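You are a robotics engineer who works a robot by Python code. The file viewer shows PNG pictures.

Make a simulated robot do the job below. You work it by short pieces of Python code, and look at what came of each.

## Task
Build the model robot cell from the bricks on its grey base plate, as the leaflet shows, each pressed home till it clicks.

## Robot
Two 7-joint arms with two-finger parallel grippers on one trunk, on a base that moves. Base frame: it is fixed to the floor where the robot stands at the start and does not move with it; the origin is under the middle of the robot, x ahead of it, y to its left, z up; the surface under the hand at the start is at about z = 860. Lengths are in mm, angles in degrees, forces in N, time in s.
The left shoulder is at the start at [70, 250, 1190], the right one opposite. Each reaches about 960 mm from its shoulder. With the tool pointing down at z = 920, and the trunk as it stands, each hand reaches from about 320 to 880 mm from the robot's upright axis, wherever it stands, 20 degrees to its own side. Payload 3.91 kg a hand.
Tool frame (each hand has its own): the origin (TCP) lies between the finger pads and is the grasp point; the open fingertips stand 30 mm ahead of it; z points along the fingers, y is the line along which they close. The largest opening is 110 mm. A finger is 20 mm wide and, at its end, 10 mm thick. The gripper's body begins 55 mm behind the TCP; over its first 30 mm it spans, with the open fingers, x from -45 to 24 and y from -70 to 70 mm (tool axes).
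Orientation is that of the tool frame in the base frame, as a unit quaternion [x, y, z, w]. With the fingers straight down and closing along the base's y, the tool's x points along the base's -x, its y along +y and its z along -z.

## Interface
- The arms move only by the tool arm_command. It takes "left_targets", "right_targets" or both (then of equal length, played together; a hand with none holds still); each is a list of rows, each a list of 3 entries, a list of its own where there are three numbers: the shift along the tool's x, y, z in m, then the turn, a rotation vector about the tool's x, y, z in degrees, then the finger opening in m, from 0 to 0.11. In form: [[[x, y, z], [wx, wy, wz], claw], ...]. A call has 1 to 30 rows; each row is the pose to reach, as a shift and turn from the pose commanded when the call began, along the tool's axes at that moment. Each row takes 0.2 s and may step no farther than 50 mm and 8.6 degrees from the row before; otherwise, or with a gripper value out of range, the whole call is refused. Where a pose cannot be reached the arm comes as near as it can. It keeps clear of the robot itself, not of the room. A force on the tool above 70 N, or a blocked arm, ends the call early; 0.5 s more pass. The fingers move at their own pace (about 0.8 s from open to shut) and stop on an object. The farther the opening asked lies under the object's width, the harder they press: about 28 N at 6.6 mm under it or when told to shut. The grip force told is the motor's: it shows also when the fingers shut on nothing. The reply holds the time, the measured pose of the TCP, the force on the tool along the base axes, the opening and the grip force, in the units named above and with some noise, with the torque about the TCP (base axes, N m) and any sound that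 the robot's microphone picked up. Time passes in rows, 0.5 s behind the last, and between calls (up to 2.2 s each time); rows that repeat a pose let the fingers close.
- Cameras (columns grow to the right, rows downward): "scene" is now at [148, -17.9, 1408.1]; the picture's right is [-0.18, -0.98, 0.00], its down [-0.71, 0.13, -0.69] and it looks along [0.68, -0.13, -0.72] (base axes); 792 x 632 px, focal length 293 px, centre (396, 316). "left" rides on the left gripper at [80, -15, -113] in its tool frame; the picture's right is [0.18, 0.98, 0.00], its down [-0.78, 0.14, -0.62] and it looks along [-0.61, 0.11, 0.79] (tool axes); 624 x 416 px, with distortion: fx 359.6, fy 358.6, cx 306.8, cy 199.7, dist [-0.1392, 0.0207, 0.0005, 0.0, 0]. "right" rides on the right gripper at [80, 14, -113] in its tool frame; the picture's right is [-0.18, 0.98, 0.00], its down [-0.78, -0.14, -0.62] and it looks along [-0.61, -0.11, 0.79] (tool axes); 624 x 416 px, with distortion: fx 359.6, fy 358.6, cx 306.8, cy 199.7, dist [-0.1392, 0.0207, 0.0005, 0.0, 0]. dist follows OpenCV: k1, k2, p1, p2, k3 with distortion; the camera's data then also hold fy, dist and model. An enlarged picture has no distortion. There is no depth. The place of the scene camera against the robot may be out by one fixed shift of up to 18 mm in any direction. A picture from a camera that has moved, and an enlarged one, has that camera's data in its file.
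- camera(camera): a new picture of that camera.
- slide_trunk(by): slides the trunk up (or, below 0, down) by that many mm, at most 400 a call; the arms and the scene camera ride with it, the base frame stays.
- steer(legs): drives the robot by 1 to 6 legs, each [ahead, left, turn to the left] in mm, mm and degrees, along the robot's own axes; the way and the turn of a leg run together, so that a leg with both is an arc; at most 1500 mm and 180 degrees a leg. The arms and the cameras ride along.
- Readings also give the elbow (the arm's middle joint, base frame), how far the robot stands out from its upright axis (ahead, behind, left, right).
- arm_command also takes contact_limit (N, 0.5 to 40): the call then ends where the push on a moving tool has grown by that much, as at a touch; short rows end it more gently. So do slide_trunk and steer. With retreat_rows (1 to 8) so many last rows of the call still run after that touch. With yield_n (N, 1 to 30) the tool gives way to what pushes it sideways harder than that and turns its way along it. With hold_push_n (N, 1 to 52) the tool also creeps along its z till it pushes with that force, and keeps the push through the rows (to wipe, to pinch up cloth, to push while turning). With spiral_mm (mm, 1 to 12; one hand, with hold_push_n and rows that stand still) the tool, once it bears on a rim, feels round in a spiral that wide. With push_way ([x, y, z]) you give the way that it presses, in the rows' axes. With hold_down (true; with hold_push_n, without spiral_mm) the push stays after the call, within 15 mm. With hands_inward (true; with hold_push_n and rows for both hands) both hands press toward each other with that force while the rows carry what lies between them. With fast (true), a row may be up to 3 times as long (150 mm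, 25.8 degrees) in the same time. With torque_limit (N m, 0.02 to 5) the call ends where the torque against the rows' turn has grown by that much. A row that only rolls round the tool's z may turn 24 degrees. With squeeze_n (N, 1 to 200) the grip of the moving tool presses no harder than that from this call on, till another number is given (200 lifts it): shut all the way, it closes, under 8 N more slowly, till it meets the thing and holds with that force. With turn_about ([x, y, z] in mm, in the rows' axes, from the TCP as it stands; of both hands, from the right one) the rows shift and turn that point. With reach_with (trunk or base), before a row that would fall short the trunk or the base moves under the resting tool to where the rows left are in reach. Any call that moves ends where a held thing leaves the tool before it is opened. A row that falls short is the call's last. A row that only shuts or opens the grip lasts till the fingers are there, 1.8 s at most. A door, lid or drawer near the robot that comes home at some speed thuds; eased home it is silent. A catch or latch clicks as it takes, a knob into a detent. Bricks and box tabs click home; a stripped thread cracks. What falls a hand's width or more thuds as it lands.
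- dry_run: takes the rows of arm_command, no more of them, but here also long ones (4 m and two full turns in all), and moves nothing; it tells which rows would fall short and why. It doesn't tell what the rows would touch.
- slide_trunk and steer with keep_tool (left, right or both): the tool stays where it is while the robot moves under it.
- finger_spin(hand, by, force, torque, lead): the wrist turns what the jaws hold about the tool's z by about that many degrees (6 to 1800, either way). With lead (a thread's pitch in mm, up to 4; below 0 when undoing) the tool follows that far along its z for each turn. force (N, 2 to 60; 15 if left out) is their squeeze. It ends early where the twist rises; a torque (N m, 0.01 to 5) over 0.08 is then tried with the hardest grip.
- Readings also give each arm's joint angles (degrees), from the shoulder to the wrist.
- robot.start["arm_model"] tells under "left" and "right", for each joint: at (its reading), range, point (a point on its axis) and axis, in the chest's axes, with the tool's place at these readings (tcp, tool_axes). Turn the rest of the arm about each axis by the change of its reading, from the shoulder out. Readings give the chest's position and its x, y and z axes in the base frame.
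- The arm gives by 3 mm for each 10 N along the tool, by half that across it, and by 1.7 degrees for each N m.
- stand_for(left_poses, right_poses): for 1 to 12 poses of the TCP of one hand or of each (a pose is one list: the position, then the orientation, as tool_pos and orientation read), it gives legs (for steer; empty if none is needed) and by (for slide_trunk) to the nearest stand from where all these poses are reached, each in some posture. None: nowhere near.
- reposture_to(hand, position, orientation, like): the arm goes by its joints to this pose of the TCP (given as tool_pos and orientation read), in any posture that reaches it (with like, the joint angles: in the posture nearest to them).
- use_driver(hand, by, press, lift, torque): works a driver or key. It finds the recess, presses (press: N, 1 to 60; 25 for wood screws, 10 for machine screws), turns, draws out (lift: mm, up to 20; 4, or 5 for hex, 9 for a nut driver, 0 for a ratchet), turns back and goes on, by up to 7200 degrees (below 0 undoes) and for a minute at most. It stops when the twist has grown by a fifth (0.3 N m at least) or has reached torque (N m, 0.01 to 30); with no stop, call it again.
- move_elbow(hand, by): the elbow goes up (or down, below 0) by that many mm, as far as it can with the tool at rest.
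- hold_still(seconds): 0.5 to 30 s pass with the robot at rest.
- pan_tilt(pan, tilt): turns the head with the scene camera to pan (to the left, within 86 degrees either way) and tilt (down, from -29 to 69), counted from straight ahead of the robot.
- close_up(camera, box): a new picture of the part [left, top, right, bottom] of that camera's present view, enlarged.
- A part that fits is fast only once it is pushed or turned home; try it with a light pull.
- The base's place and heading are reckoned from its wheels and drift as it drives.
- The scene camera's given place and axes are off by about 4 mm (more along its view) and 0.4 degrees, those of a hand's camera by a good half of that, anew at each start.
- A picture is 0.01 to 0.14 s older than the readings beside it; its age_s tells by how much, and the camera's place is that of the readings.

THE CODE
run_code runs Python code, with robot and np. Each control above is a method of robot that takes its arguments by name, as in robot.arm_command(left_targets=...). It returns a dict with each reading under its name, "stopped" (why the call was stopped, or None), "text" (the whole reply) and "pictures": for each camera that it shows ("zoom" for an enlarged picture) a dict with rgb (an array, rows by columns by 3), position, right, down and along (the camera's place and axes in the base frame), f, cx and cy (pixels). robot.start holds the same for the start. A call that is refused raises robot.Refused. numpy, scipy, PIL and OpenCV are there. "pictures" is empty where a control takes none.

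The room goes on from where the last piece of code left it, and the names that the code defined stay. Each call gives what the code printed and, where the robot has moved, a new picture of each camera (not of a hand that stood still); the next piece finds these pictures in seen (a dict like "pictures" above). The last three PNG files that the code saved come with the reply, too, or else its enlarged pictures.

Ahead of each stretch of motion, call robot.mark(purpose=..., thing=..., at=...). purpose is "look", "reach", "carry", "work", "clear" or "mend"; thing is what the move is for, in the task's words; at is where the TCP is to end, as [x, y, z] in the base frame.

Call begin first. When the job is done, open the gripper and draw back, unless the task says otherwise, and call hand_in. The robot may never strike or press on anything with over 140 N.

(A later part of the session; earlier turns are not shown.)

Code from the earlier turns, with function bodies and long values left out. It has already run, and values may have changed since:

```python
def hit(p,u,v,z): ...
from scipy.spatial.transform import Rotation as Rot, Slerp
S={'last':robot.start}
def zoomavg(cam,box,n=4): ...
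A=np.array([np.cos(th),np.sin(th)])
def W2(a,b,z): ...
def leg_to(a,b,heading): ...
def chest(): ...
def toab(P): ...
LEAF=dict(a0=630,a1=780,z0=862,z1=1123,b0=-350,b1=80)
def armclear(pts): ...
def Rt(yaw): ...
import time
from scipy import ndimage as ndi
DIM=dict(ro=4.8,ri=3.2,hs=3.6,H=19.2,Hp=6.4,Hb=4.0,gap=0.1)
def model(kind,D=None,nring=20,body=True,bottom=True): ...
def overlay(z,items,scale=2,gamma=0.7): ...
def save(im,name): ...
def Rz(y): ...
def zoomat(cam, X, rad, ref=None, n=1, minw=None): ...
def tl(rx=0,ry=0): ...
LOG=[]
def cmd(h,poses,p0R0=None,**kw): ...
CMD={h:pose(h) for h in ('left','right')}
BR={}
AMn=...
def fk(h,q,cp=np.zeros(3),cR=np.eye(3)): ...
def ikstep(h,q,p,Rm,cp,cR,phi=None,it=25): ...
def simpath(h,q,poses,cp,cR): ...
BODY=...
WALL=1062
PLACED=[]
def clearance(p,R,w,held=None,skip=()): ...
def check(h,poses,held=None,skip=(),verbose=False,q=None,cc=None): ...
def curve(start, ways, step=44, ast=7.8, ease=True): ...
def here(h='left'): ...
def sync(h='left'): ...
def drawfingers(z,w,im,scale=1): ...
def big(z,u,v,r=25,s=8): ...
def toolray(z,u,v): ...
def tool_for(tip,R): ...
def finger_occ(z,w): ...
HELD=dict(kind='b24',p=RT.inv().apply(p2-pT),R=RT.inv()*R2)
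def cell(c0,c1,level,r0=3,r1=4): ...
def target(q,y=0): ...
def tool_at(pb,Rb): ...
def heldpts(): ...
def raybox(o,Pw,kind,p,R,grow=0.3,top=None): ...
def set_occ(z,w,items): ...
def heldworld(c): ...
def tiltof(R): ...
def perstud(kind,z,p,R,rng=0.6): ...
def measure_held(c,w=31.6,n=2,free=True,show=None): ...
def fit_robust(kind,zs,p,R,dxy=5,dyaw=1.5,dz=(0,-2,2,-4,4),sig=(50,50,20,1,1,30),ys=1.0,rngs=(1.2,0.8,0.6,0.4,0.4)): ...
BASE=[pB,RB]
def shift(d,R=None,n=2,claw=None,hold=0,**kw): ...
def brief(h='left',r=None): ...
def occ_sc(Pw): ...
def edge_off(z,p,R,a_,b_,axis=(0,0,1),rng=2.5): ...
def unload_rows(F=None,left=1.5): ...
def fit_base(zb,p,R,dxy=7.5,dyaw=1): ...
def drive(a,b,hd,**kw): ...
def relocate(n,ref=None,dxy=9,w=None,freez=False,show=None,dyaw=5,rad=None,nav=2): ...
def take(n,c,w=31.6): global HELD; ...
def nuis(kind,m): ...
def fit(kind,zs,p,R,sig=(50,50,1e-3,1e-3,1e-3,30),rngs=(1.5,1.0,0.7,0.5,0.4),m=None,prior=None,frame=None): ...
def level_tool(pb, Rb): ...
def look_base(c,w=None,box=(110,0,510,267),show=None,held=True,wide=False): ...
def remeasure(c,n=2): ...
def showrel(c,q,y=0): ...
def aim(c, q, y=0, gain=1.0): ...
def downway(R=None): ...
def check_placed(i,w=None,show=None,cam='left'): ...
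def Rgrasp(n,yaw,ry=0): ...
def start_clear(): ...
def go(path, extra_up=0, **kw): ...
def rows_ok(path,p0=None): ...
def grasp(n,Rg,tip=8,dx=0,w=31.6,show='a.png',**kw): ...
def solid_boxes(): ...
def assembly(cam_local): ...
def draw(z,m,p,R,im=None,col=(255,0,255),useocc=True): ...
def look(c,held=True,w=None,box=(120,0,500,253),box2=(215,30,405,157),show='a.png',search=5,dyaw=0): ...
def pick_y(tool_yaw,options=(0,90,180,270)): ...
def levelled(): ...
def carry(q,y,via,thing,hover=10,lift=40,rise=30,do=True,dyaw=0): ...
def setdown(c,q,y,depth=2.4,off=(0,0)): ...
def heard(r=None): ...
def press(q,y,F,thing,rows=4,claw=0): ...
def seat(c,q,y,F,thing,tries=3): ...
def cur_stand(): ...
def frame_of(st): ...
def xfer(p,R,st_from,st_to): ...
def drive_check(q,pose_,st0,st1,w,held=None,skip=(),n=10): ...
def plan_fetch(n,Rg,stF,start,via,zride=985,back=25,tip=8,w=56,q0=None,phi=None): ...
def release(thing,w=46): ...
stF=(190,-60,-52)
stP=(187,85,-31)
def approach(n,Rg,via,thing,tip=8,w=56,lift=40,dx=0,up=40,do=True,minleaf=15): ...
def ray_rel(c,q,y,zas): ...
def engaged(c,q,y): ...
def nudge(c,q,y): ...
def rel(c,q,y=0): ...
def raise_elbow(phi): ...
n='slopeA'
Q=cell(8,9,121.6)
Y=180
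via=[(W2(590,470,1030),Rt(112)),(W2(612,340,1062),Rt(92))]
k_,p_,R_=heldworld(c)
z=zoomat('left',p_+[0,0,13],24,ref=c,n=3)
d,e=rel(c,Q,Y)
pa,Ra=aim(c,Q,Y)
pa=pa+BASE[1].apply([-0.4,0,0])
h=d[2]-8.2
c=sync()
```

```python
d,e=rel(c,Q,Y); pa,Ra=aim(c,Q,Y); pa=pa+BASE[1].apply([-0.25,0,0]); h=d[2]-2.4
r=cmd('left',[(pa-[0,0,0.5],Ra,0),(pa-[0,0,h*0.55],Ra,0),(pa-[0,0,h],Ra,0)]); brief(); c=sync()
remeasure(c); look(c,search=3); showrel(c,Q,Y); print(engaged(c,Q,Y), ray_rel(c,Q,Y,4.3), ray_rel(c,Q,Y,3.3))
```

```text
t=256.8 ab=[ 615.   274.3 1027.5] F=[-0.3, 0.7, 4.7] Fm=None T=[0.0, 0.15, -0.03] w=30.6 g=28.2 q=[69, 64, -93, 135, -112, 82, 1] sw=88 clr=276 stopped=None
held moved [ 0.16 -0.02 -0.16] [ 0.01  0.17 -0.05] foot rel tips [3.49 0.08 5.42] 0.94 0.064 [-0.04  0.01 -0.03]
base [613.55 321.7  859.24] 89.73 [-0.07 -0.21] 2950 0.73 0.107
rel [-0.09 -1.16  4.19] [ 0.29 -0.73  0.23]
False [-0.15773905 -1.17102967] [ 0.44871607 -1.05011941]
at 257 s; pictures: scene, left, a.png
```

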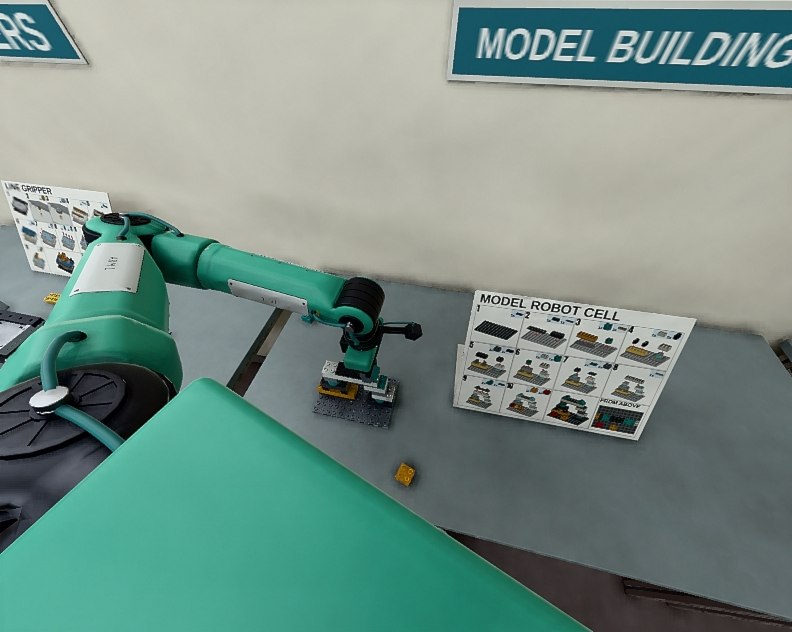

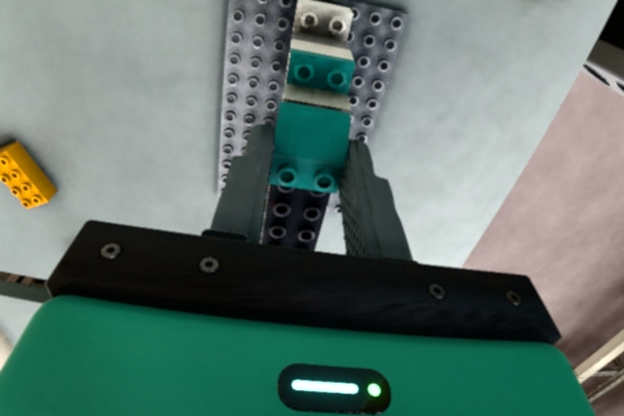

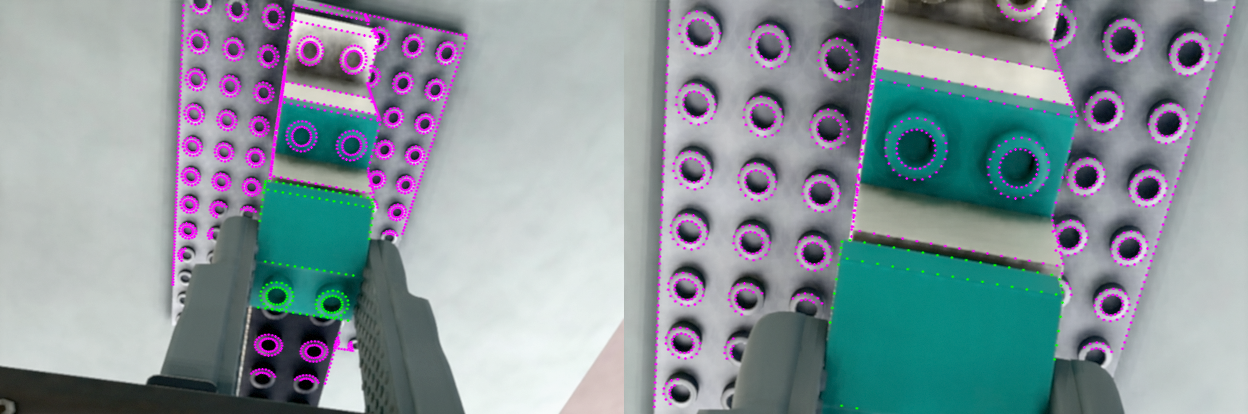

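```python
c=nudge(c,Q,Y); print(engaged(c,Q,Y), ray_rel(c,Q,Y,4.3), ray_rel(c,Q,Y,3.3))
```

```text
on the stud tops, off by [-0.16 -1.17]
t=257.6 ab=[ 613.4  273.8 1028.1] F=[1.8, -0.2, 6.9] Fm=None T=[-0.05, 0.03, -0.01] w=30.6 g=28.0 q=[69, 64, -93, 136, -113, 82, 1] sw=88 clr=277 stopped=None
held moved [-0.04  0.01  0.04] [-0.01  0.    0.07] foot rel tips [3.45 0.09 5.46] 0.91 0.055 [-0.04  0.02 -0.01]
base [614.41 322.82 859.3 ] 89.89 [-0.22 -0.3 ] 3013 0.75 0.106
rel [-0.05 -0.59  4.19] [ 0.05 -0.65 -0.09]
False [-0.11711829 -0.5983981 ] [ 0.48799875 -0.48468033]
at 258 s; pictures: scene, a.png
```

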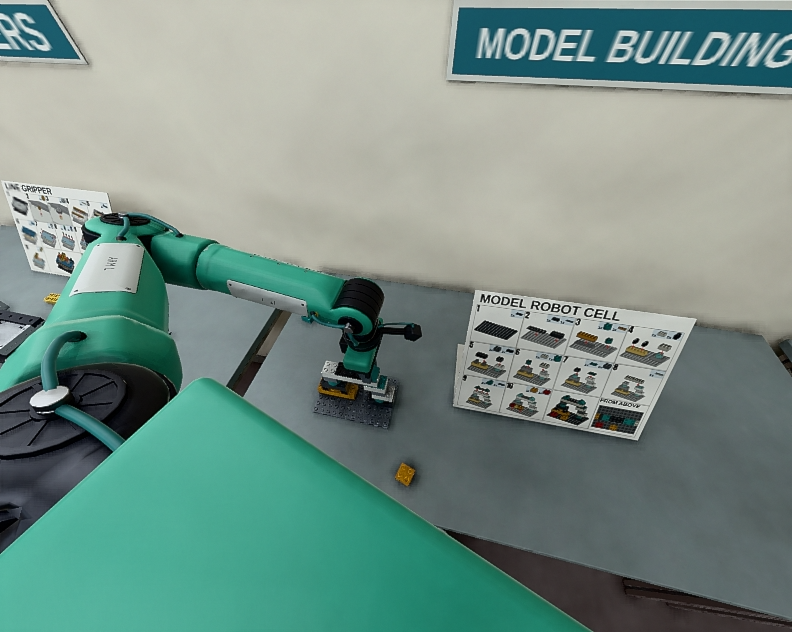

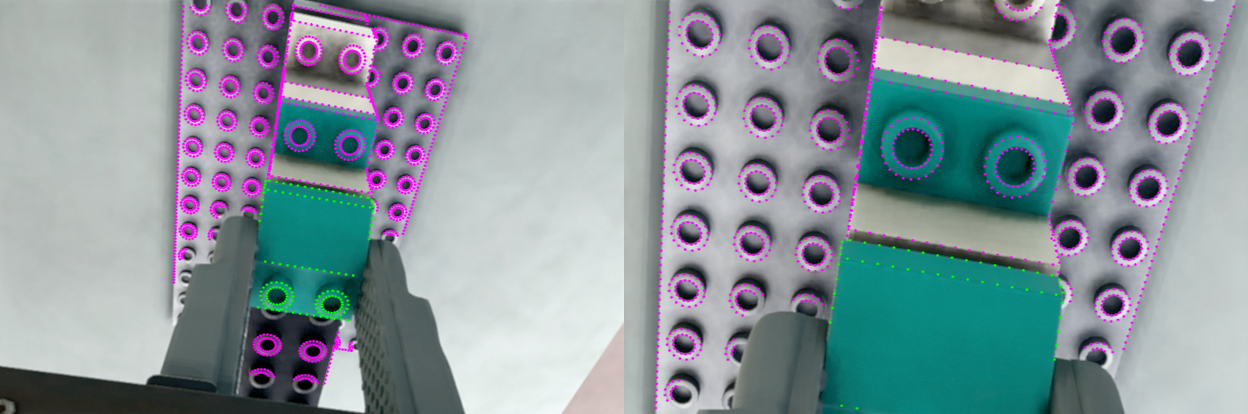

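```python
c=nudge(c,Q,Y); print(engaged(c,Q,Y), ray_rel(c,Q,Y,4.3), ray_rel(c,Q,Y,3.3))
if engaged(c,Q,Y): c=press(Q,Y,20,'teal slope'); print(heard())
```

```text
on the stud tops, off by [-0.12 -0.6 ]
t=258.4 ab=[ 612.2  276.  1027.1] F=[0.0, 0.0, 1.5] Fm=None T=[-0.03, 0.0, -0.01] w=30.6 g=28.0 q=[69, 64, -93, 136, -113, 82, 1] sw=88 clr=277 stopped=None
held moved [-0.03 -0.01  0.05] [ 0.03 -0.04 -0.04] foot rel tips [3.42 0.08 5.51] 0.95 0.061 [-0.04  0.01 -0.02]
base [612.81 320.78 859.21] 89.74 [-0.07 -0.19] 2968 0.75 0.103
rel [0.14 0.08 3.07] [ 0.1  -0.87 -0.06]
True [-0.6063616  -0.05999016] [0.00283835 0.05505501]
t=259.4 ab=[ 611.7  273.7 1022.2] F=[1.5, 1.9, 18.3] Fm=[-0.29, 2.11, 12.01] T=[0.09, 0.09, -0.01] w=30.6 g=27.9 q=[68, 64, -93, 135, -113, 81, 1] sw=88 clr=278 stopped=None
   >> ['heard: click']
held moved [-0.14  0.03  0.1 ] [-0.   -0.29  0.02] foot rel tips [3.28 0.11 5.61] 0.95 0.047 [-0.05  0.01 -0.03]
base [611.13 323.13 859.59] 89.78 [-0.07 -0.33] 2892 0.76 0.104
rel [ 0.29  0.08 -0.18] [ 0.04 -1.03 -0.08]
True
at 259 s; pictures: scene, left, a.png
```

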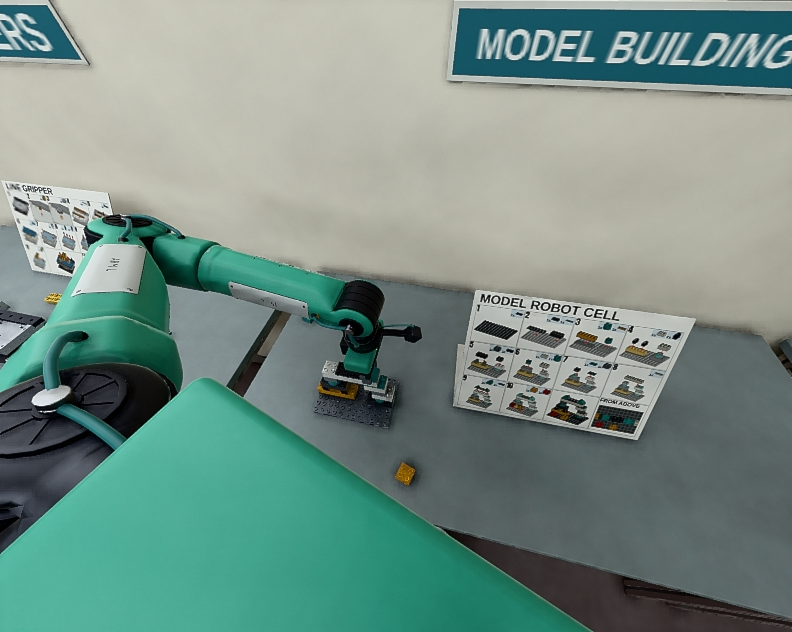

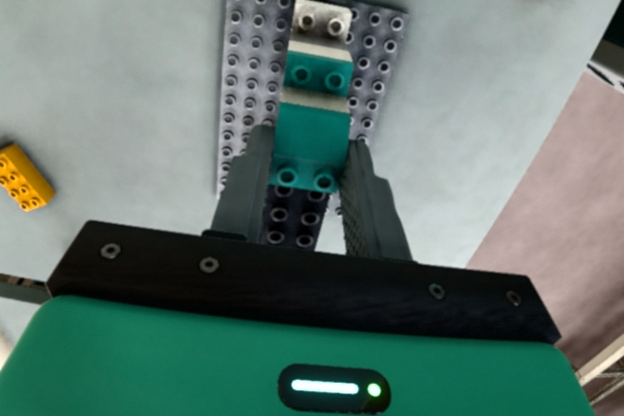

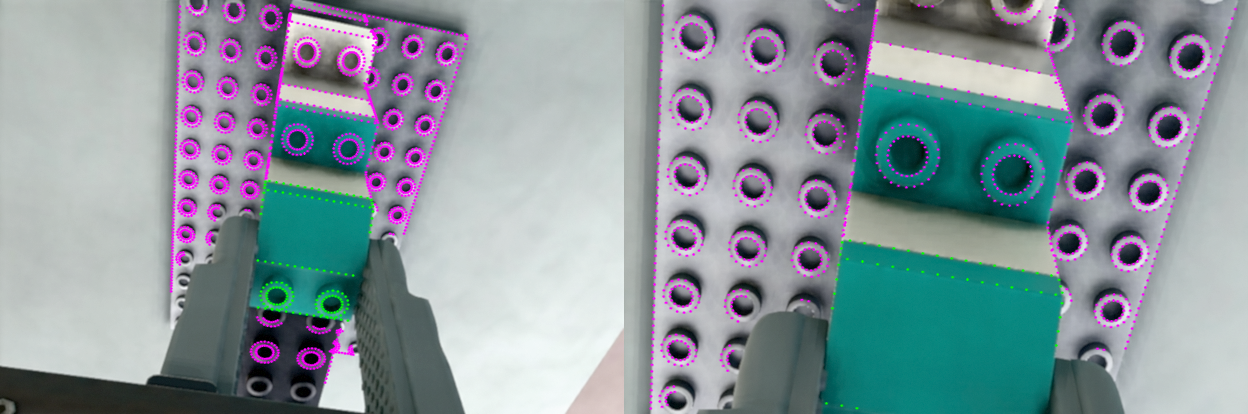

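```python
PLACED.append(('slope',Q,Y)); SLOPE_REL=rel(c,Q,Y); c=release('teal slope')
check_placed(len(PLACED)-1,show='a.png')
print(cur_stand(), chest()[0], WALL, stF, stP)
print(LEAF)
print(BODY.min(0),BODY.max(0))
for h in AMn: print(h,AMn[h]['rg'].tolist())
```

```text
t=260.7 ab=[ 611.6  274.7 1022.6] F=[0.3, 0.0, -0.8] Fm=None T=[0.01, 0.01, -0.01] w=45.3 g=0.0 q=[68, 64, -93, 136, -113, 81, 1] sw=88 clr=276 stopped=None
slope over home (centred): 1.8 0.49  free: [0.09 0.21 1.6 ] [-0.05 -0.05  0.28] 0.52
(178.73927072542793, 147.9834217084542, -17.700000000000003) [ 221.9   69.4 1350.3] 1062 (190, -60, -52) (187, 85, -31)
{'a0': 630, 'a1': 780, 'z0': 862, 'z1': 1123, 'b0': -350, 'b1': 80}
[ -59.64889894  -63.         -235.        ] [112.  63. -55.]
left [[-66.0, 170.0], [-23.0, 147.0], [-147.0, 147.0], [2.0, 144.0], [-164.0, 164.0], [-115.0, 115.0], [-172.0, 172.0]]
right [[-66.0, 170.0], [-23.0, 147.0], [-147.0, 147.0], [2.0, 144.0], [-164.0, 164.0], [-115.0, 115.0], [-172.0, 172.0]]
at 261 s; pictures: scene, left, a.png
```

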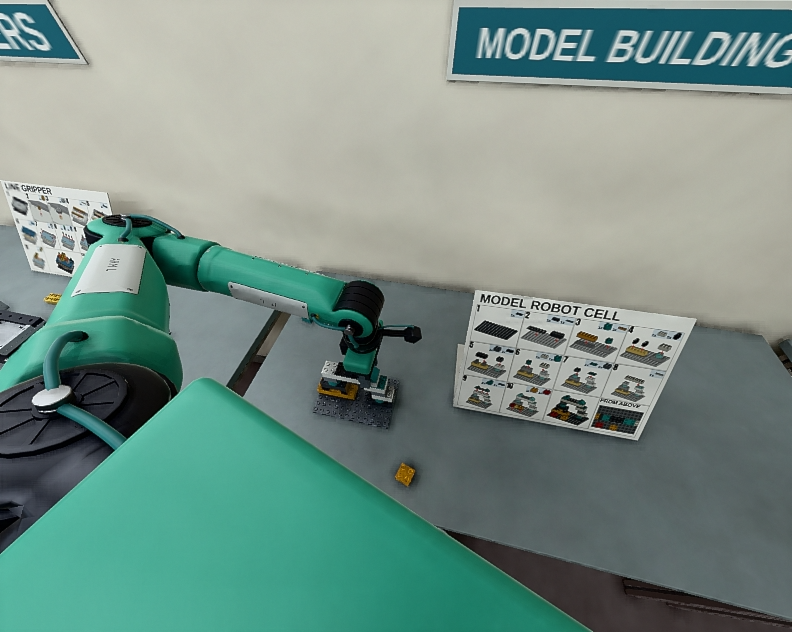

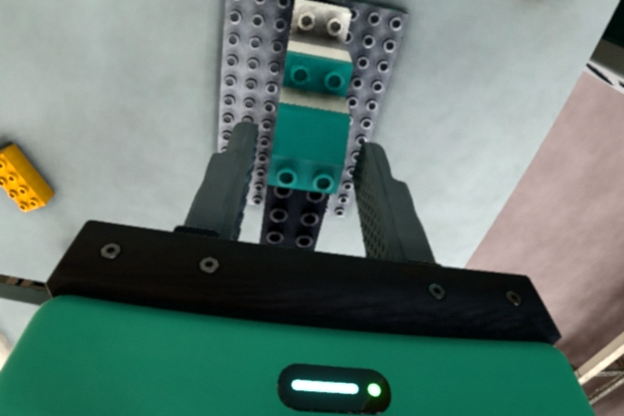

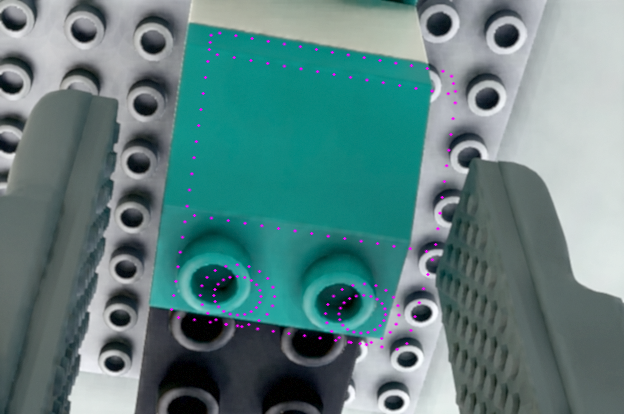

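```python
c=sync(); look(c,held=False,search=4); check_placed(len(PLACED)-1,show='a.png')
n='slopeB'
cp,cR=chest(); stc=cur_stand()
def evalF(stF,yaw,ry,rx=0,zc=0):
    Rg=Rt(yaw)*tl(rx,ry); pg=tool_for(BR[n]['p']+[0,0,5.5],Rg)
    c1,c2=xfer(cp,Rot.from_matrix(cR),stc,stF); c1=c1+[0,0,zc]; c2=c2.as_matrix()
    out=[]
    for phi in (45,60,75,90,105):
        q0=np.array([70,40,-90,70,-100,70,np.clip((yaw-90)*0.9-30,-170,170)],float)
        q,e=ikstep('left',q0,pg,Rg.as_matrix(),c1,c2,phi=phi,it=60)
        rg=AMn['left']['rg']; pts=fk('left',q,c1,c2)[2]
        if e<1: out.append((phi,int(armclear(pts)),int(np.minimum(q-rg[:,0],rg[:,1]-q).min()),q.round().astype(int).tolist()))
    o=clearance(pg,Rg,56,skip=(n,))
    print(stF,yaw,ry,rx,{k:int(v) for k,v in o.items()})
    for x in out: print('    ',x)
for stF_ in [(190,-60,-52),(190,-100,-50)]:
    for yaw,ry in [(283,-12),(283,0),(103,12),(103,0)]:
        evalF(stF_,yaw,ry)
```

```text
base [614.38 322.36 858.6 ] 89.79 [-0.14 -0.22] 3717 0.65 0.128
slope over home (centred): -0.09 0.94  free: [ 0.38  0.02 -0.43] [ 0.02 -0.61 -0.12] 0.96
(190, -60, -52) 283 -12 0 {'leaf': 106, 'wall': 16, 'table': 3, 'loose': 99, 'model': 477}
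     (45, 143, 8, [89, 45, -139, 64, -58, 35, 159])
     (60, 133, 7, [80, 50, -119, 64, -75, 42, 165])
     (75, 114, 5, [69, 52, -98, 64, -88, 51, 166])
     (90, 82, 6, [56, 52, -75, 64, -100, 59, 166])
     (105, 39, 8, [46, 48, -54, 64, -112, 67, 163])
(190, -60, -52) 283 0 0 {'leaf': 108, 'wall': 12, 'table': 5, 'loose': 99, 'model': 506}
     (45, 141, 10, [86, 39, -137, 55, -59, 50, 161])
     (60, 132, 7, [79, 43, -119, 55, -74, 56, 164])
     (75, 114, 6, [71, 45, -99, 55, -88, 63, 166])
     (90, 85, 6, [61, 45, -79, 55, -101, 71, 165])
     (105, 48, 9, [53, 43, -60, 55, -114, 78, 163])
(190, -60, -52) 103 12 0 {'leaf': 108, 'wall': 14, 'table': 4, 'loose': 99, 'model': 542}
     (45, 143, 8, [89, 44, -139, 63, -57, 35, -21])
     (60, 134, 27, [80, 49, -119, 63, -74, 43, -16])
     (75, 114, 49, [69, 51, -98, 63, -88, 51, -14])
     (90, 82, 56, [57, 51, -75, 63, -100, 59, -15])
     (105, 40, 48, [46, 48, -55, 63, -112, 67, -17])
(190, -60, -52) 103 0 0 {'leaf': 110, 'wall': 10, 'table': 5, 'loose': 99, 'model': 563}
     (45, 141, 10, [86, 38, -137, 54, -59, 50, -20])
     (60, 131, 28, [79, 42, -119, 54, -74, 57, -16])
     (75, 113, 47, [71, 44, -99, 54, -88, 64, -15])
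     (90, 85, 44, [62, 44, -79, 54, -101, 71, -15])
     (105, 49, 37, [53, 42, -60, 54, -113, 77, -18])
(190, -100, -50) 283 -12 0 {'leaf': 106, 'wall': 16, 'table': 3, 'loose': 99, 'model': 477}
     (45, 144, 7, [90, 47, -140, 67, -59, 34, 159])
     (60, 133, 8, [80, 52, -120, 67, -76, 42, 164])
     (75, 113, 6, [68, 54, -97, 67, -89, 50, 165])
     (90, 79, 7, [54, 54, -74, 67, -101, 59, 165])
     (105, 34, 10, [43, 50, -52, 67, -112, 67, 162])
(190, -100, -50) 283 0 0 {'leaf': 108, 'wall': 12, 'table': 5, 'loose': 99, 'model': 506}
     (45, 145, 9, [88, 41, -138, 59, -61, 48, 161])
     (60, 135, 7, [80, 45, -119, 59, -76, 55, 164])
     (75, 115, 6, [70, 48, -99, 59, -89, 63, 166])
     (90, 84, 7, [60, 47, -78, 59, -102, 71, 165])
     (105, 44, 9, [50, 45, -58, 59, -114, 78, 162])
(190, -100, -50) 103 12 0 {'leaf': 108, 'wall': 14, 'table': 4, 'loose': 99, 'model': 542}
     (45, 145, 7, [90, 46, -139, 66, -59, 34, -22])
     (60, 134, 27, [80, 51, -120, 66, -75, 42, -16])
     (75, 114, 49, [68, 54, -97, 66, -89, 51, -15])
     (90, 80, 56, [55, 53, -74, 66, -101, 59, -16])
     (105, 36, 47, [44, 49, -53, 66, -112, 67, -18])
(190, -100, -50) 103 0 0 {'leaf': 110, 'wall': 10, 'table': 5, 'loose': 99, 'model': 563}
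     (45, 145, 9, [87, 40, -138, 58, -60, 49, -20])
     (60, 134, 27, [80, 45, -119, 58, -76, 56, -16])
     (75, 115, 47, [71, 47, -99, 58, -89, 63, -15])
     (90, 84, 44, [60, 47, -78, 58, -102, 71, -16])
     (105, 45, 37, [51, 44, -59, 58, -114, 78, -18])
at 261 s; pictures: a.png
```

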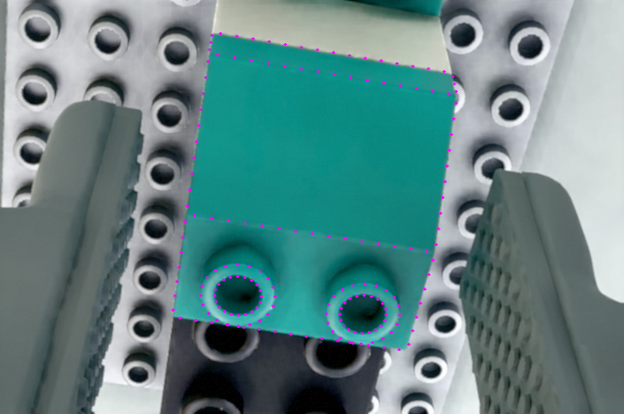

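```python
cp,cR=chest(); stc=cur_stand(); rg=AMn['left']['rg']
def best_posture(st,p,R,yaw,zc=0,phis=(45,60,75,90)):
    c1,c2=xfer(cp,Rot.from_matrix(cR),stc,st); c1=c1+[0,0,zc]; c2=c2.as_matrix(); out=[]
    for phi in phis:
        q0=np.array([65,60,-95,110,-105,70,np.clip((yaw-90)*0.9-10,-170,170)],float)
        q,e=ikstep('left',q0,p,R.as_matrix(),c1,c2,phi=phi,it=30)
        if e<1: out.append((int(np.minimum(q-rg[:,0],rg[:,1]-q).min()),phi,q.round().astype(int).tolist()))
    return out
def tp(q_,R,tip): return tool_for(target(q_)[0]+[0,0,tip],R)
POS={'sl270':(tp(cell(2,3,121.6),Rt(270),6),Rt(270),270),
 'sl90':(tp(cell(2,3,121.6),Rt(90),6),Rt(90),90),
 'redpick':(tool_for(BR['red']['p']+[0,0,10],Rt(-10)*tl(0,-20)),Rt(-10)*tl(0,-20),-10),
 'redput':(tp(cell(1,2,0,0,1),Rt(0)*tl(0,-20),10),Rt(0)*tl(0,-20),0),
 'yput':(tp(cell(5,6,0,0,1),Rt(0)*tl(0,-20),10),Rt(0)*tl(0,-20),0),
 'yp-17':(tool_for(BR['y22']['p']+[0,0,10],Rt(-17)*tl(0,-20)),Rt(-17)*tl(0,-20),-17),
 'yp73':(tool_for(BR['y22']['p']+[0,0,10],Rt(73)*tl(0,-20)),Rt(73)*tl(0,-20),73)}
t0=time.time()
for st in [(179,148,-18),(130,200,-10),(100,150,-10),(100,100,-20),(130,100,0),(100,200,0),(100,100,0),(70,150,-20),(130,50,-10)]:
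    print(st,{k:[(m_,ph) for m_,ph,_ in best_posture(st,*v)] for k,v in POS.items()})
print(time.time()-t0)
print({k:S['last'][k] for k in S['last'] if 'stands' in k or 'extent' in k or 'out' in k or 'right' in k})
```

```text
(179, 148, -18) {'sl270': [(3, 75), (7, 90)], 'sl90': [(7, 75), (7, 90)], 'redpick': [(5, 45), (25, 60), (28, 75), (23, 90)], 'redput': [], 'yput': [], 'yp-17': [(3, 75), (4, 90)], 'yp73': [(6, 60), (14, 75), (20, 90)]}
(130, 200, -10) {'sl270': [(2, 75), (6, 90)], 'sl90': [(9, 60), (20, 75), (20, 90)], 'redpick': [(10, 45), (18, 60), (18, 75), (16, 90)], 'redput': [(7, 60), (9, 75), (8, 90)], 'yput': [(7, 60), (13, 75), (11, 90)], 'yp-17': [(5, 60), (13, 75), (13, 90)], 'yp73': [(4, 45), (11, 60), (20, 75), (23, 90)]}
(100, 150, -10) {'sl270': [(6, 60), (12, 75), (16, 90)], 'sl90': [(7, 60), (24, 75), (24, 90)], 'redpick': [(1, 60), (2, 75), (2, 90)], 'redput': [(10, 60), (12, 75), (11, 90)], 'yput': [(8, 60), (13, 75), (12, 90)], 'yp-17': [(4, 60), (12, 75), (9, 90)], 'yp73': [(2, 45), (10, 60), (20, 75), (22, 90)]}
(100, 100, -20) {'sl270': [(15, 75), (19, 90)], 'sl90': [(17, 75), (19, 90)], 'redpick': [(0, 45), (4, 60), (4, 75), (3, 90)], 'redput': [(5, 60), (9, 75), (10, 90)], 'yput': [(5, 60), (6, 75), (7, 90)], 'yp-17': [(0, 60), (0, 75)], 'yp73': [(6, 60), (18, 75), (19, 90)]}
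(130, 100, 0) {'sl270': [(10, 60), (19, 75), (22, 90)], 'sl90': [(10, 60), (27, 75), (27, 90)], 'redpick': [], 'redput': [(10, 60), (14, 75), (14, 90)], 'yput': [(8, 60), (14, 75), (13, 90)], 'yp-17': [(2, 60), (9, 75), (7, 90)], 'yp73': [(1, 45), (9, 60), (18, 75), (22, 90)]}
(100, 200, 0) {'sl270': [(3, 45), (9, 60), (10, 75), (12, 90)], 'sl90': [(3, 45), (17, 60), (33, 75), (33, 90)], 'redpick': [], 'redput': [(10, 60), (18, 75), (16, 90)], 'yput': [(10, 60), (21, 75), (18, 90)], 'yp-17': [(1, 45), (8, 60), (17, 75), (17, 90)], 'yp73': [(1, 45), (10, 60), (17, 75), (22, 90)]}
(100, 100, 0) {'sl270': [(12, 60), (22, 75), (24, 90)], 'sl90': [(12, 60), (32, 75), (32, 90)], 'redpick': [], 'redput': [(11, 60), (18, 75), (17, 90)], 'yput': [(10, 60), (17, 75), (16, 90)], 'yp-17': [(4, 60), (11, 75), (9, 90)], 'yp73': [(2, 45), (11, 60), (20, 75), (22, 90)]}
(70, 150, -20) {'sl270': [(15, 75), (18, 90)], 'sl90': [(23, 75), (23, 90)], 'redpick': [(1, 60), (3, 75), (2, 90)], 'redput': [(9, 60), (11, 75), (11, 90)], 'yput': [(10, 60), (11, 75), (10, 90)], 'yp-17': [(3, 60), (9, 75), (6, 90)], 'yp73': [(0, 45), (10, 60), (21, 75), (22, 90)]}
(130, 50, -10) {'sl270': [(21, 75), (21, 90)], 'sl90': [(21, 75), (21, 90)], 'redpick': [], 'redput': [(8, 60), (12, 75), (13, 90)], 'yput': [(6, 60), (8, 75), (9, 90)], 'yp-17': [], 'yp73': [(5, 60), (16, 75), (17, 90)]}
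7.897975444793701
{'right_tool_pos': [190.0, -504.6, 1226.8], 'right_orientation': [0.332, 0.943, 0.0, 0.0], 'right_ft_force': [-0.7, 0.1, -0.6], 'right_ft_torque': [-0.01, -0.02, -0.03], 'right_grip_width': 110.1, 'right_grasp_force': 0.0, 'right_joint angles': [67.2, 102.5, -57.5, 132.2, -79.6, 94.2, -148.5], 'right_elbow': [-177.1, -440.2, 1388.4], "left joints allow a turn about the tool's z of": [180.0, -170.0], 'stands out': [434.0, 290.0, 667.0, 721.0]}
at 261 s; pictures: none, as the robot has not moved
```

```python
for st in [(125,150,-14),(130,130,-15),(120,150,-12),(125,130,-12)]:
    print(st,{k:[(m_,ph) for m_,ph,_ in best_posture(st,*v,phis=(60,75,90))] for k,v in POS.items() if k!='sl90'})
n='slopeB'; Rg=Rt(103)*tl(0,10)
for stF_,back in [((190,-60,-52),25),((190,-60,-52),40),((180,-80,-48),35)]:
    print('---',stF_,back)
    p0,R0,c0=here()
    via=[(p0+[0,0,30],R0,c0),(W2(740,300,1050),Rt(105),56)]
    path=plan_fetch(n,Rg,stF_,here(),via,zride=962,back=back,tip=5.5)
print([ (l[2]['t'],np.round(l[2]['robot x, y, heading'],0).tolist(),np.round(l[2]['left_joint angles']).astype(int).tolist(),toab(l[1][0])[0].round().tolist()) for l in LOG if toab(l[1][0])[0][1]<50])
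```

```text
(125, 150, -14) {'sl270': [(9, 75), (13, 90)], 'redpick': [(14, 60), (14, 75), (12, 90)], 'redput': [(4, 60), (6, 75), (6, 90)], 'yput': [(7, 60), (8, 75), (7, 90)], 'yp-17': [(1, 60), (9, 75), (6, 90)], 'yp73': [(9, 60), (18, 75), (23, 90)]}
(130, 130, -15) {'sl270': [(11, 75), (16, 90)], 'redpick': [(14, 60), (13, 75), (11, 90)], 'redput': [(3, 60), (5, 75), (6, 90)], 'yput': [(5, 60), (6, 75), (5, 90)], 'yp-17': [(6, 75), (3, 90)], 'yp73': [(7, 60), (17, 75), (22, 90)]}
(120, 150, -12) {'sl270': [(2, 60), (10, 75), (13, 90)], 'redpick': [(11, 60), (11, 75), (10, 90)], 'redput': [(6, 60), (8, 75), (8, 90)], 'yput': [(7, 60), (10, 75), (8, 90)], 'yp-17': [(2, 60), (10, 75), (7, 90)], 'yp73': [(9, 60), (19, 75), (22, 90)]}
(125, 130, -12) {'sl270': [(0, 60), (12, 75), (16, 90)], 'redpick': [(9, 60), (10, 75), (8, 90)], 'redput': [(5, 60), (7, 75), (8, 90)], 'yput': [(7, 60), (8, 75), (7, 90)], 'yp-17': [(0, 60), (7, 75), (5, 90)], 'yp73': [(8, 60), (18, 75), (22, 90)]}
--- (190, -60, -52) 25
ride pose now [[948. 383. 962.]] 137
check n=11 {'leaf': (114, 2), 'wall': (21, 10), 'table': (71, 10), 'loose': (48, 10), 'model': (9, 0), 'arm': (253, 3), 'jmargin': (9, 0), 'ik': (0, 10)} end q [ 67.  56. -85.  74. -98.  63.  -6.] swivel 85
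drive {'leaf': (105, np.float64(1.0)), 'wall': (-21, np.float64(0.4)), 'table': (71, np.float64(1.0)), 'loose': (48, np.float64(0.0)), 'model': (243, np.float64(0.0)), 'arm': (129, np.float64(1.0))}
check n=4 {'leaf': (107, 0), 'wall': (14, 2), 'table': (4, 3), 'loose': (99, 0), 'model': (548, 3), 'arm': (98, 3), 'jmargin': (52, 0), 'ik': (0, 3)} end q [ 62.  50. -85.  62. -95.  58. -14.] swivel 83
--- (190, -60, -52) 40
ride pose now [[936. 375. 962.]] 137
check n=10 {'leaf': (115, 2), 'wall': (34, 9), 'table': (71, 9), 'loose': (49, 9), 'model': (10, 0), 'arm': (254, 3), 'jmargin': (10, 0), 'ik': (0, 9)} end q [ 67.  57. -85.  78. -99.  63.  -4.] swivel 85
drive {'leaf': (91, np.float64(1.0)), 'wall': (-7, np.float64(0.4)), 'table': (71, np.float64(1.0)), 'loose': (48, np.float64(1.0)), 'model': (233, np.float64(0.0)), 'arm': (125, np.float64(1.0))}
check n=5 {'leaf': (93, 0), 'wall': (14, 3), 'table': (4, 4), 'loose': (99, 0), 'model': (545, 0), 'arm': (98, 4), 'jmargin': (52, 0), 'ik': (0, 4)} end q [ 62.  50. -85.  62. -95.  58. -14.] swivel 83
--- (180, -80, -48) 35
ride pose now [[953. 346. 962.]] 133
check n=11 {'leaf': (114, 2), 'wall': (19, 10), 'table': (71, 10), 'loose': (48, 10), 'model': (9, 0), 'arm': (252, 3), 'jmargin': (9, 0), 'ik': (0, 10)} end q [ 68.  52. -85.  73. -98.  64.  -8.] swivel 87
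drive {'leaf': (96, np.float64(1.0)), 'wall': (-9, np.float64(0.4)), 'table': (71, np.float64(1.0)), 'loose': (48, np.float64(0.0)), 'model': (247, np.float64(0.0)), 'arm': (116, np.float64(1.0))}
check n=4 {'leaf': (99, 0), 'wall': (14, 2), 'table': (4, 3), 'loose': (99, 0), 'model': (547, 0), 'arm': (84, 3), 'jmargin': (51, 0), 'ik': (0, 3)} end q [ 63.  46. -84.  58. -95.  59. -18.] swivel 86
[(62.9, [211.0, 35.0, -51.0], [74, 34, -95, 59, -95, 71, -120], [965.0, 21.0, 938.0]), (64.8, [211.0, 35.0, -51.0], [70, 31, -95, 53, -95, 67, -123], [970.0, 23.0, 894.0]), (65.6, [211.0, 35.0, -51.0], [70, 31, -95, 54, -95, 67, -123], [967.0, 24.0, 893.0]), (100.3, [155.0, -125.0, -73.0], [60, 62, -86, 78, -100, 65, -144], [946.0, -201.0, 898.0]), (101.7, [155.0, -125.0, -73.0], [64, 66, -85, 86, -99, 71, -141], [935.0, -200.0, 961.0]), (143.8, [205.0, 17.0, -53.0], [84, 33, -119, 68, -67, 66, 56], [877.0, -25.0, 934.0]), (145.7, [205.0, 17.0, -53.0], [80, 30, -119, 64, -68, 64, 55], [874.0, -27.0, 896.0]), (158.9, [205.0, 17.0, -53.0], [76, 30, -103, 54, -76, 57, -48], [971.0, -80.0, 938.0]), (160.9, [205.0, 17.0, -53.0], [73, 28, -102, 50, -76, 54, -50], [968.0, -78.0, 898.0]), (217.6, [220.0, 74.0, -39.0], [64, 1, -94, 86, -117, 84, 18], [576.0, -120.0, 932.0]), (219.4, [220.0, 74.0, -39.0], [61, 0, -97, 83, -119, 81, 17], [574.0, -119.0, 892.0])]
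at 261 s; pictures: none, as the robot has not moved
```

```python
stF=(190,-60,-52); p0,R0,c0=here()
via=[(p0+[0,0,32],R0,c0),(W2(740,300,1050),Rt(105),56)]
path=plan_fetch(n,Rg,stF,here(),via,zride=962,back=75,tip=5.5)
cp,cR=chest(); q=simpath('left',S['last']['left_joint angles'],path,cp,cR)[-1][0]
wd,_=drive_check(q,path[-1][:2],cur_stand(),stF,56)
assert wd['wall'][0]>=22 and wd['leaf'][0]>=45 and wd['arm'][0]>=90
robot.mark(purpose='reach',thing='second teal slope',at=tool_for(BR[n]['p']+[0,0,5.5],Rg).tolist())
assert rows_ok(path); r=cmd('left',path); brief(); c=sync()
wd,_=drive_check(np.array(S['last']['left_joint angles']),CMD['left'],cur_stand(),stF,56)
print(leg_to(stF[0],stF[1],stF[2]-21))
```

```text
ride pose now [[907. 355. 962.]] 137
check n=10 {'leaf': (115, 2), 'wall': (62, 9), 'table': (71, 9), 'loose': (55, 9), 'model': (10, 0), 'arm': (253, 3), 'jmargin': (9, 0), 'ik': (0, 9)} end q [  66.   58.  -86.   84. -102.   63.    3.] swivel 85
drive {'leaf': (58, np.float64(1.0)), 'wall': (26, np.float64(0.4)), 'table': (71, np.float64(1.0)), 'loose': (52, np.float64(1.0)), 'model': (206, np.float64(0.0)), 'arm': (112, np.float64(1.0))}
check n=5 {'leaf': (63, 0), 'wall': (14, 3), 'table': (4, 4), 'loose': (99, 0), 'model': (533, 0), 'arm': (98, 4), 'jmargin': (52, 0), 'ik': (0, 4)} end q [ 62.  50. -85.  62. -95.  58. -14.] swivel 83
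drive {'leaf': (58, np.float64(1.0)), 'wall': (26, np.float64(0.4)), 'table': (71, np.float64(1.0)), 'loose': (52, np.float64(1.0)), 'model': (206, np.float64(0.0)), 'arm': (112, np.float64(1.0))}
t=263.4 ab=[905.9 355.5 960.9] F=[-0.5, 0.5, 0.0] Fm=None T=[0.03, 0.02, -0.01] w=55.2 g=0.2 q=[66, 59, -85, 85, -102, 63, 3] sw=86 clr=316 stopped=None
drive {'leaf': (59, np.float64(1.0)), 'wall': (26, np.float64(0.4)), 'table': (71, np.float64(1.0)), 'loose': (52, np.float64(1.0)), 'model': (206, np.float64(0.0)), 'arm': (113, np.float64(1.0))}
[130.1059569392888, -166.7825338945473, -34.3]
at 263 s; pictures: scene, left
```

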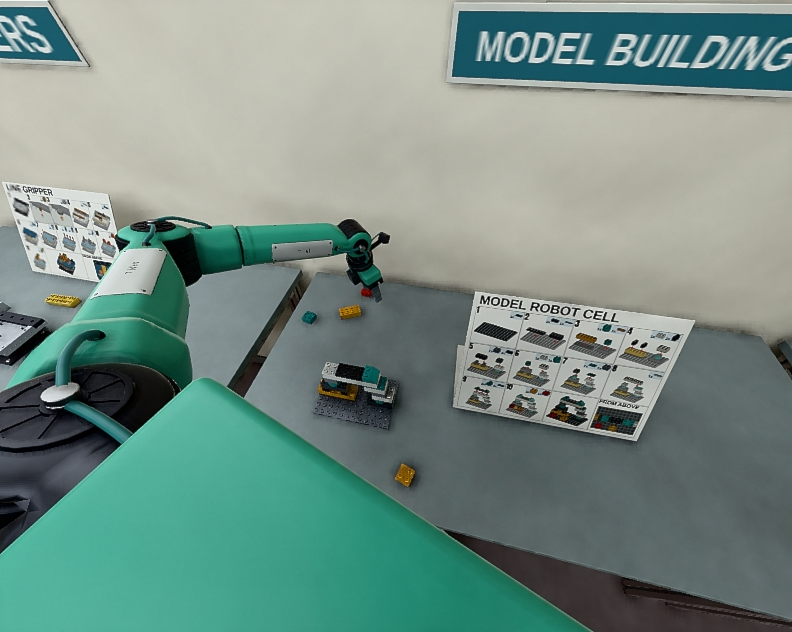

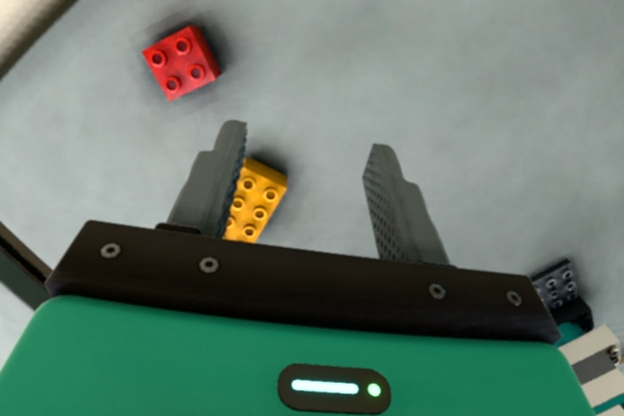

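```python
im=relocate('red',freez=True); 
robot.mark(purpose='reach',thing='second teal slope',at=tool_for(BR[n]['p']+[0,0,5.5],Rg).tolist())
r=drive(*stF,contact_limit=10); c=S['cam']
z=zoomat('left',BR[n]['p']+[0,0,10],50,ref=c); save(overlay(z,[('slope',BR[n]['p'],BR[n]['R'])],1),'b.png')
```

```text
red [975.4 395.5 857.9] yaw -10.3 shift [-3.   0.6 -1.1] 0.92 0.058
t=268.9 ab=[ 911.6 -300.2  961.9] F=[-0.4, 1.1, -0.5] Fm=None T=[0.01, 0.01, -0.01] w=55.2 g=0.0 q=[66, 59, -85, 86, -102, 63, 3] sw=86 clr=116 stopped=None
stand [194. -65.] -51.9
at 269 s; pictures: scene, right, left, b.png
```

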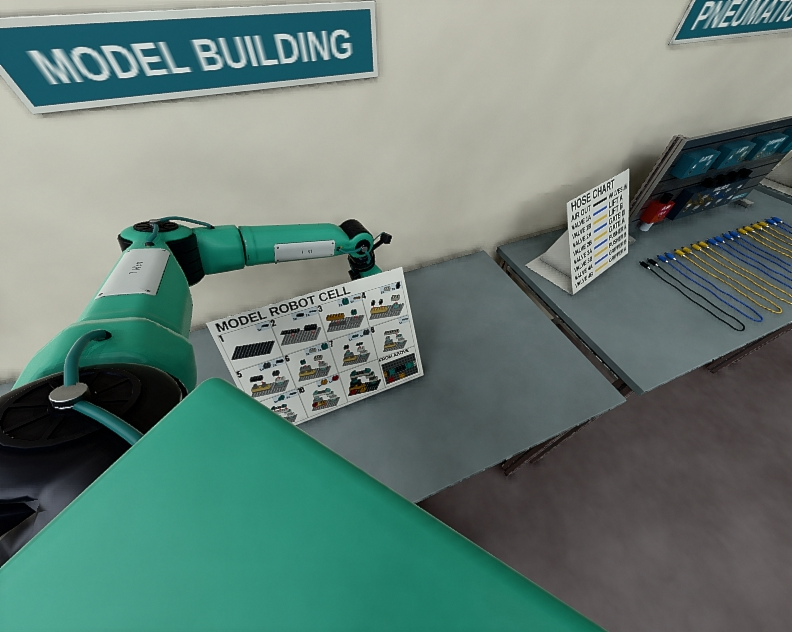

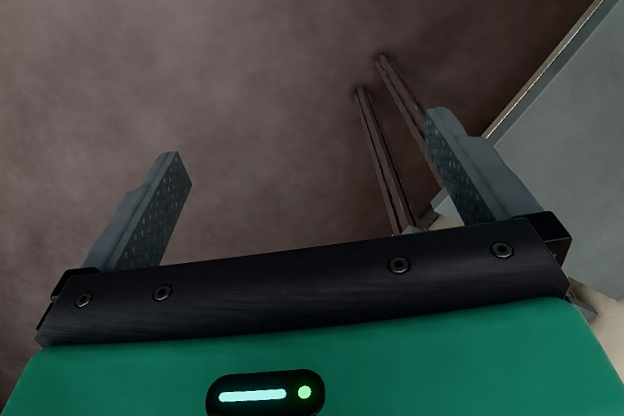

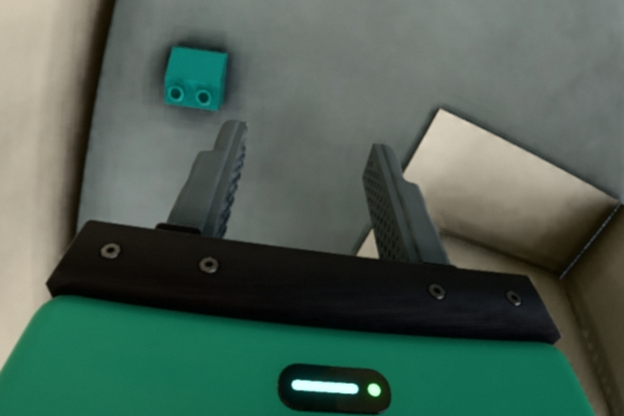

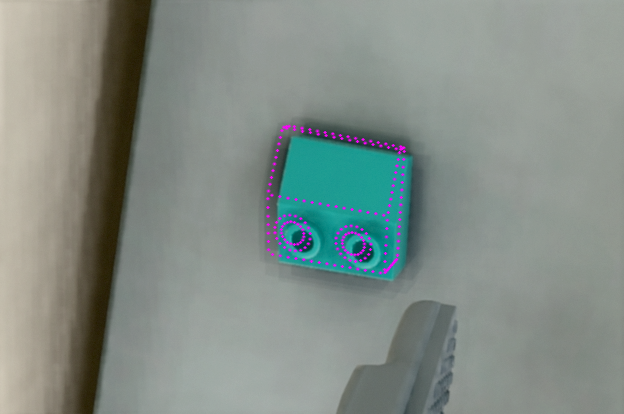

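```python
im=relocate(n,freez=True,show='b.png')
z=zoomavg('left',[0,0,312,208],2)
g=z['rgb'].astype(float).mean(2)
for v in (60,200,340):
    row=ndi.gaussian_filter1d(g[v-3:v+4].mean(0),1); seg=np.diff(row)[120:260]; u=120+seg.argmax()+0.5
    print(v,u,toab(hit(z,(u,v),859))[0].round(1) if hit.__code__.co_argcount==3 else toab(hit(z,u,v,859))[0].round(1))
save(z['rgb'],'a.png')
Rg=Rgrasp(n,103,10); pg=tool_for(BR[n]['p']+[0,0,6],Rg)
print(clearance(pg,Rg,50,skip=(n,)))
_=approach(n,Rg,[],'second teal slope',lift=0,tip=6,up=36,w=52,do=False)
```

```text
slopeB [ 980.7 -301.2  858.5] yaw -77.2 shift [-2.7  1.2 -0.5] 0.92 0.052
60 259.5 [1041.5 -317.9  859. ]
200 241.5 [1041.4 -270.   859. ]
340 221.5 [1041.9 -210.8  859. ]
{'leaf': np.float64(107.89256381666556), 'wall': np.float64(16.97511393625018), 'table': np.float64(4.440998205856431), 'loose': 99, 'model': np.float64(545.6160581419584)}
check n=3 {'leaf': (90, 0), 'wall': (17, 2), 'table': (40, 2), 'loose': (99, 0), 'model': (542, 0), 'arm': (120, 2), 'jmargin': (54, 0), 'ik': (0, 2)} end q [ 64.  54. -84.  68. -97.  60. -11.] swivel 85
at 269 s; pictures: b.png, a.png
```

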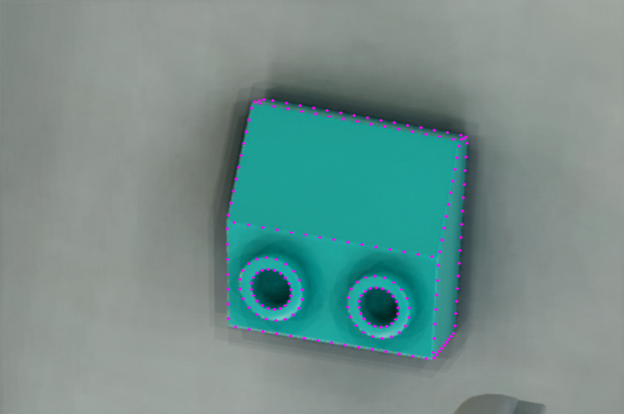

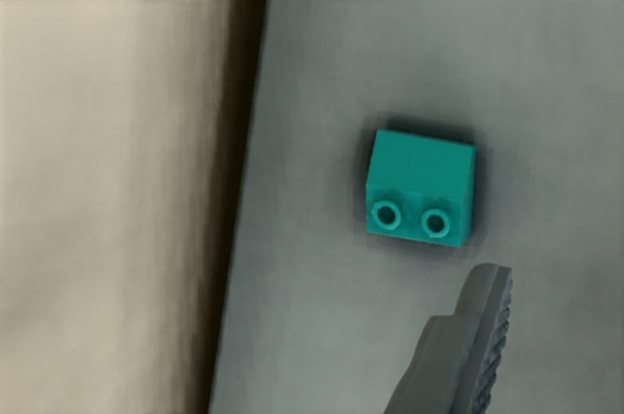

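```python
WALL=1058
pg=tool_for(BR[n]['p']+[0,0,6],Rg)
path=curve(here(),[(pg+[0,0,34],Rg,52)])
robot.mark(purpose='reach',thing='second teal slope',at=pg.tolist())
assert rows_ok(path); r=cmd('left',path,contact_limit=8); brief(); c=sync(); im=relocate(n,freez=True,show='b.png')
```

```text
t=273.0 ab=[ 979.  -297.4  930.9] F=[0.5, -0.4, -0.1] Fm=None T=[-0.02, -0.02, -0.02] w=52.6 g=0.0 q=[64, 54, -84, 69, -97, 61, -11] sw=85 clr=119 stopped=None
slopeB [ 980.5 -300.8  858.4] yaw -77.0 shift [-0.2  0.5 -0.1] 0.95 0.049
at 273 s; pictures: scene, left, b.png
```

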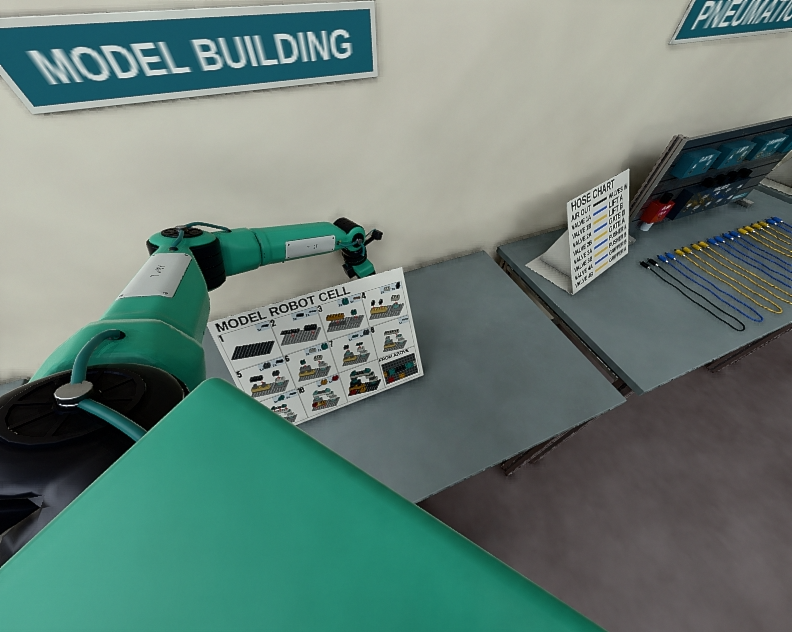

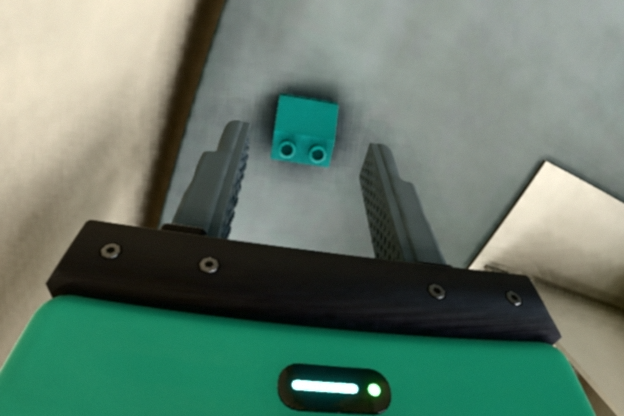

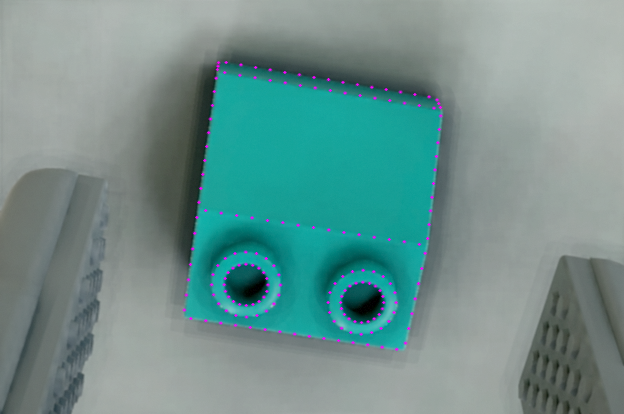

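```python
Rg=Rgrasp(n,103,10)
pg=tool_for(BR[n]['p']+[0,0,6],Rg)+Rg.apply([1,0,0])*[1,1,0]*(-1)
_=check('left',curve(here(),[(pg,Rg,45)]),skip=(n,))
assert _['arm'][0]>=85
c=grasp(n,Rg,tip=6,dx=-1,show='b.png'); HELD['lev']=levelled()
p0,R0,_=here(); stP=(120,150,-12)
for back in (75,90,100):
    pr=np.r_[p0[:2]-A*back,965]; path=curve(here(),[(p0+[0,0,30]-A*3,R0,0),(pr,R0,0)])
    cp,cR=chest(); q=simpath('left',S['last']['left_joint angles'],path,cp,cR)[-1][0]
    check('left',[(p,R,31.6) for p,R,_ in path],held=heldpts(),skip=(n,))
    drive_check(q,(pr,R0),cur_stand(),stP,31.6,held=heldpts(),skip=(n,))
    print(back,toab(xfer(pr,R0,cur_stand(),stP)[0]).round())
```

```text
check n=3 {'leaf': (107, 2), 'wall': (13, 1), 'table': (4, 2), 'loose': (99, 0), 'model': (544, 2), 'arm': (100, 2), 'jmargin': (55, 0), 'ik': (0, 2)} end q [ 61.  51. -84.  63. -97.  57. -13.] swivel 84
clear {'leaf': 107, 'wall': 13, 'table': 4, 'loose': 99, 'model': 544}
t=274.7 ab=[ 979.1 -297.7  894. ] F=[0.4, 0.5, 0.3] Fm=None T=[0.0, 0.0, -0.01] w=30.6 g=28.0 q=[61, 52, -84, 65, -97, 57, -12] sw=84 clr=101 stopped=None
held slopeB foot rel tips [-1.07  0.11  5.1 ] tilt [ 0.06 -0.02] yaw -77.44 tool yaw 102.94 0.94 0.051
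Traceback (most recent call last):
  File "code129", line 8, in <module>
    pr=np.r_[p0[:2]-A*back,965]; path=curve(here(),[(p0+[0,0,30]-A*3,R0,0),(pr,R0,0)])
                                                     ~~~~~~~~~~~^~~~
ValueError: operands could not be broadcast together with shapes (3,) (2,)
at 275 s; pictures: scene, left, b.png
```

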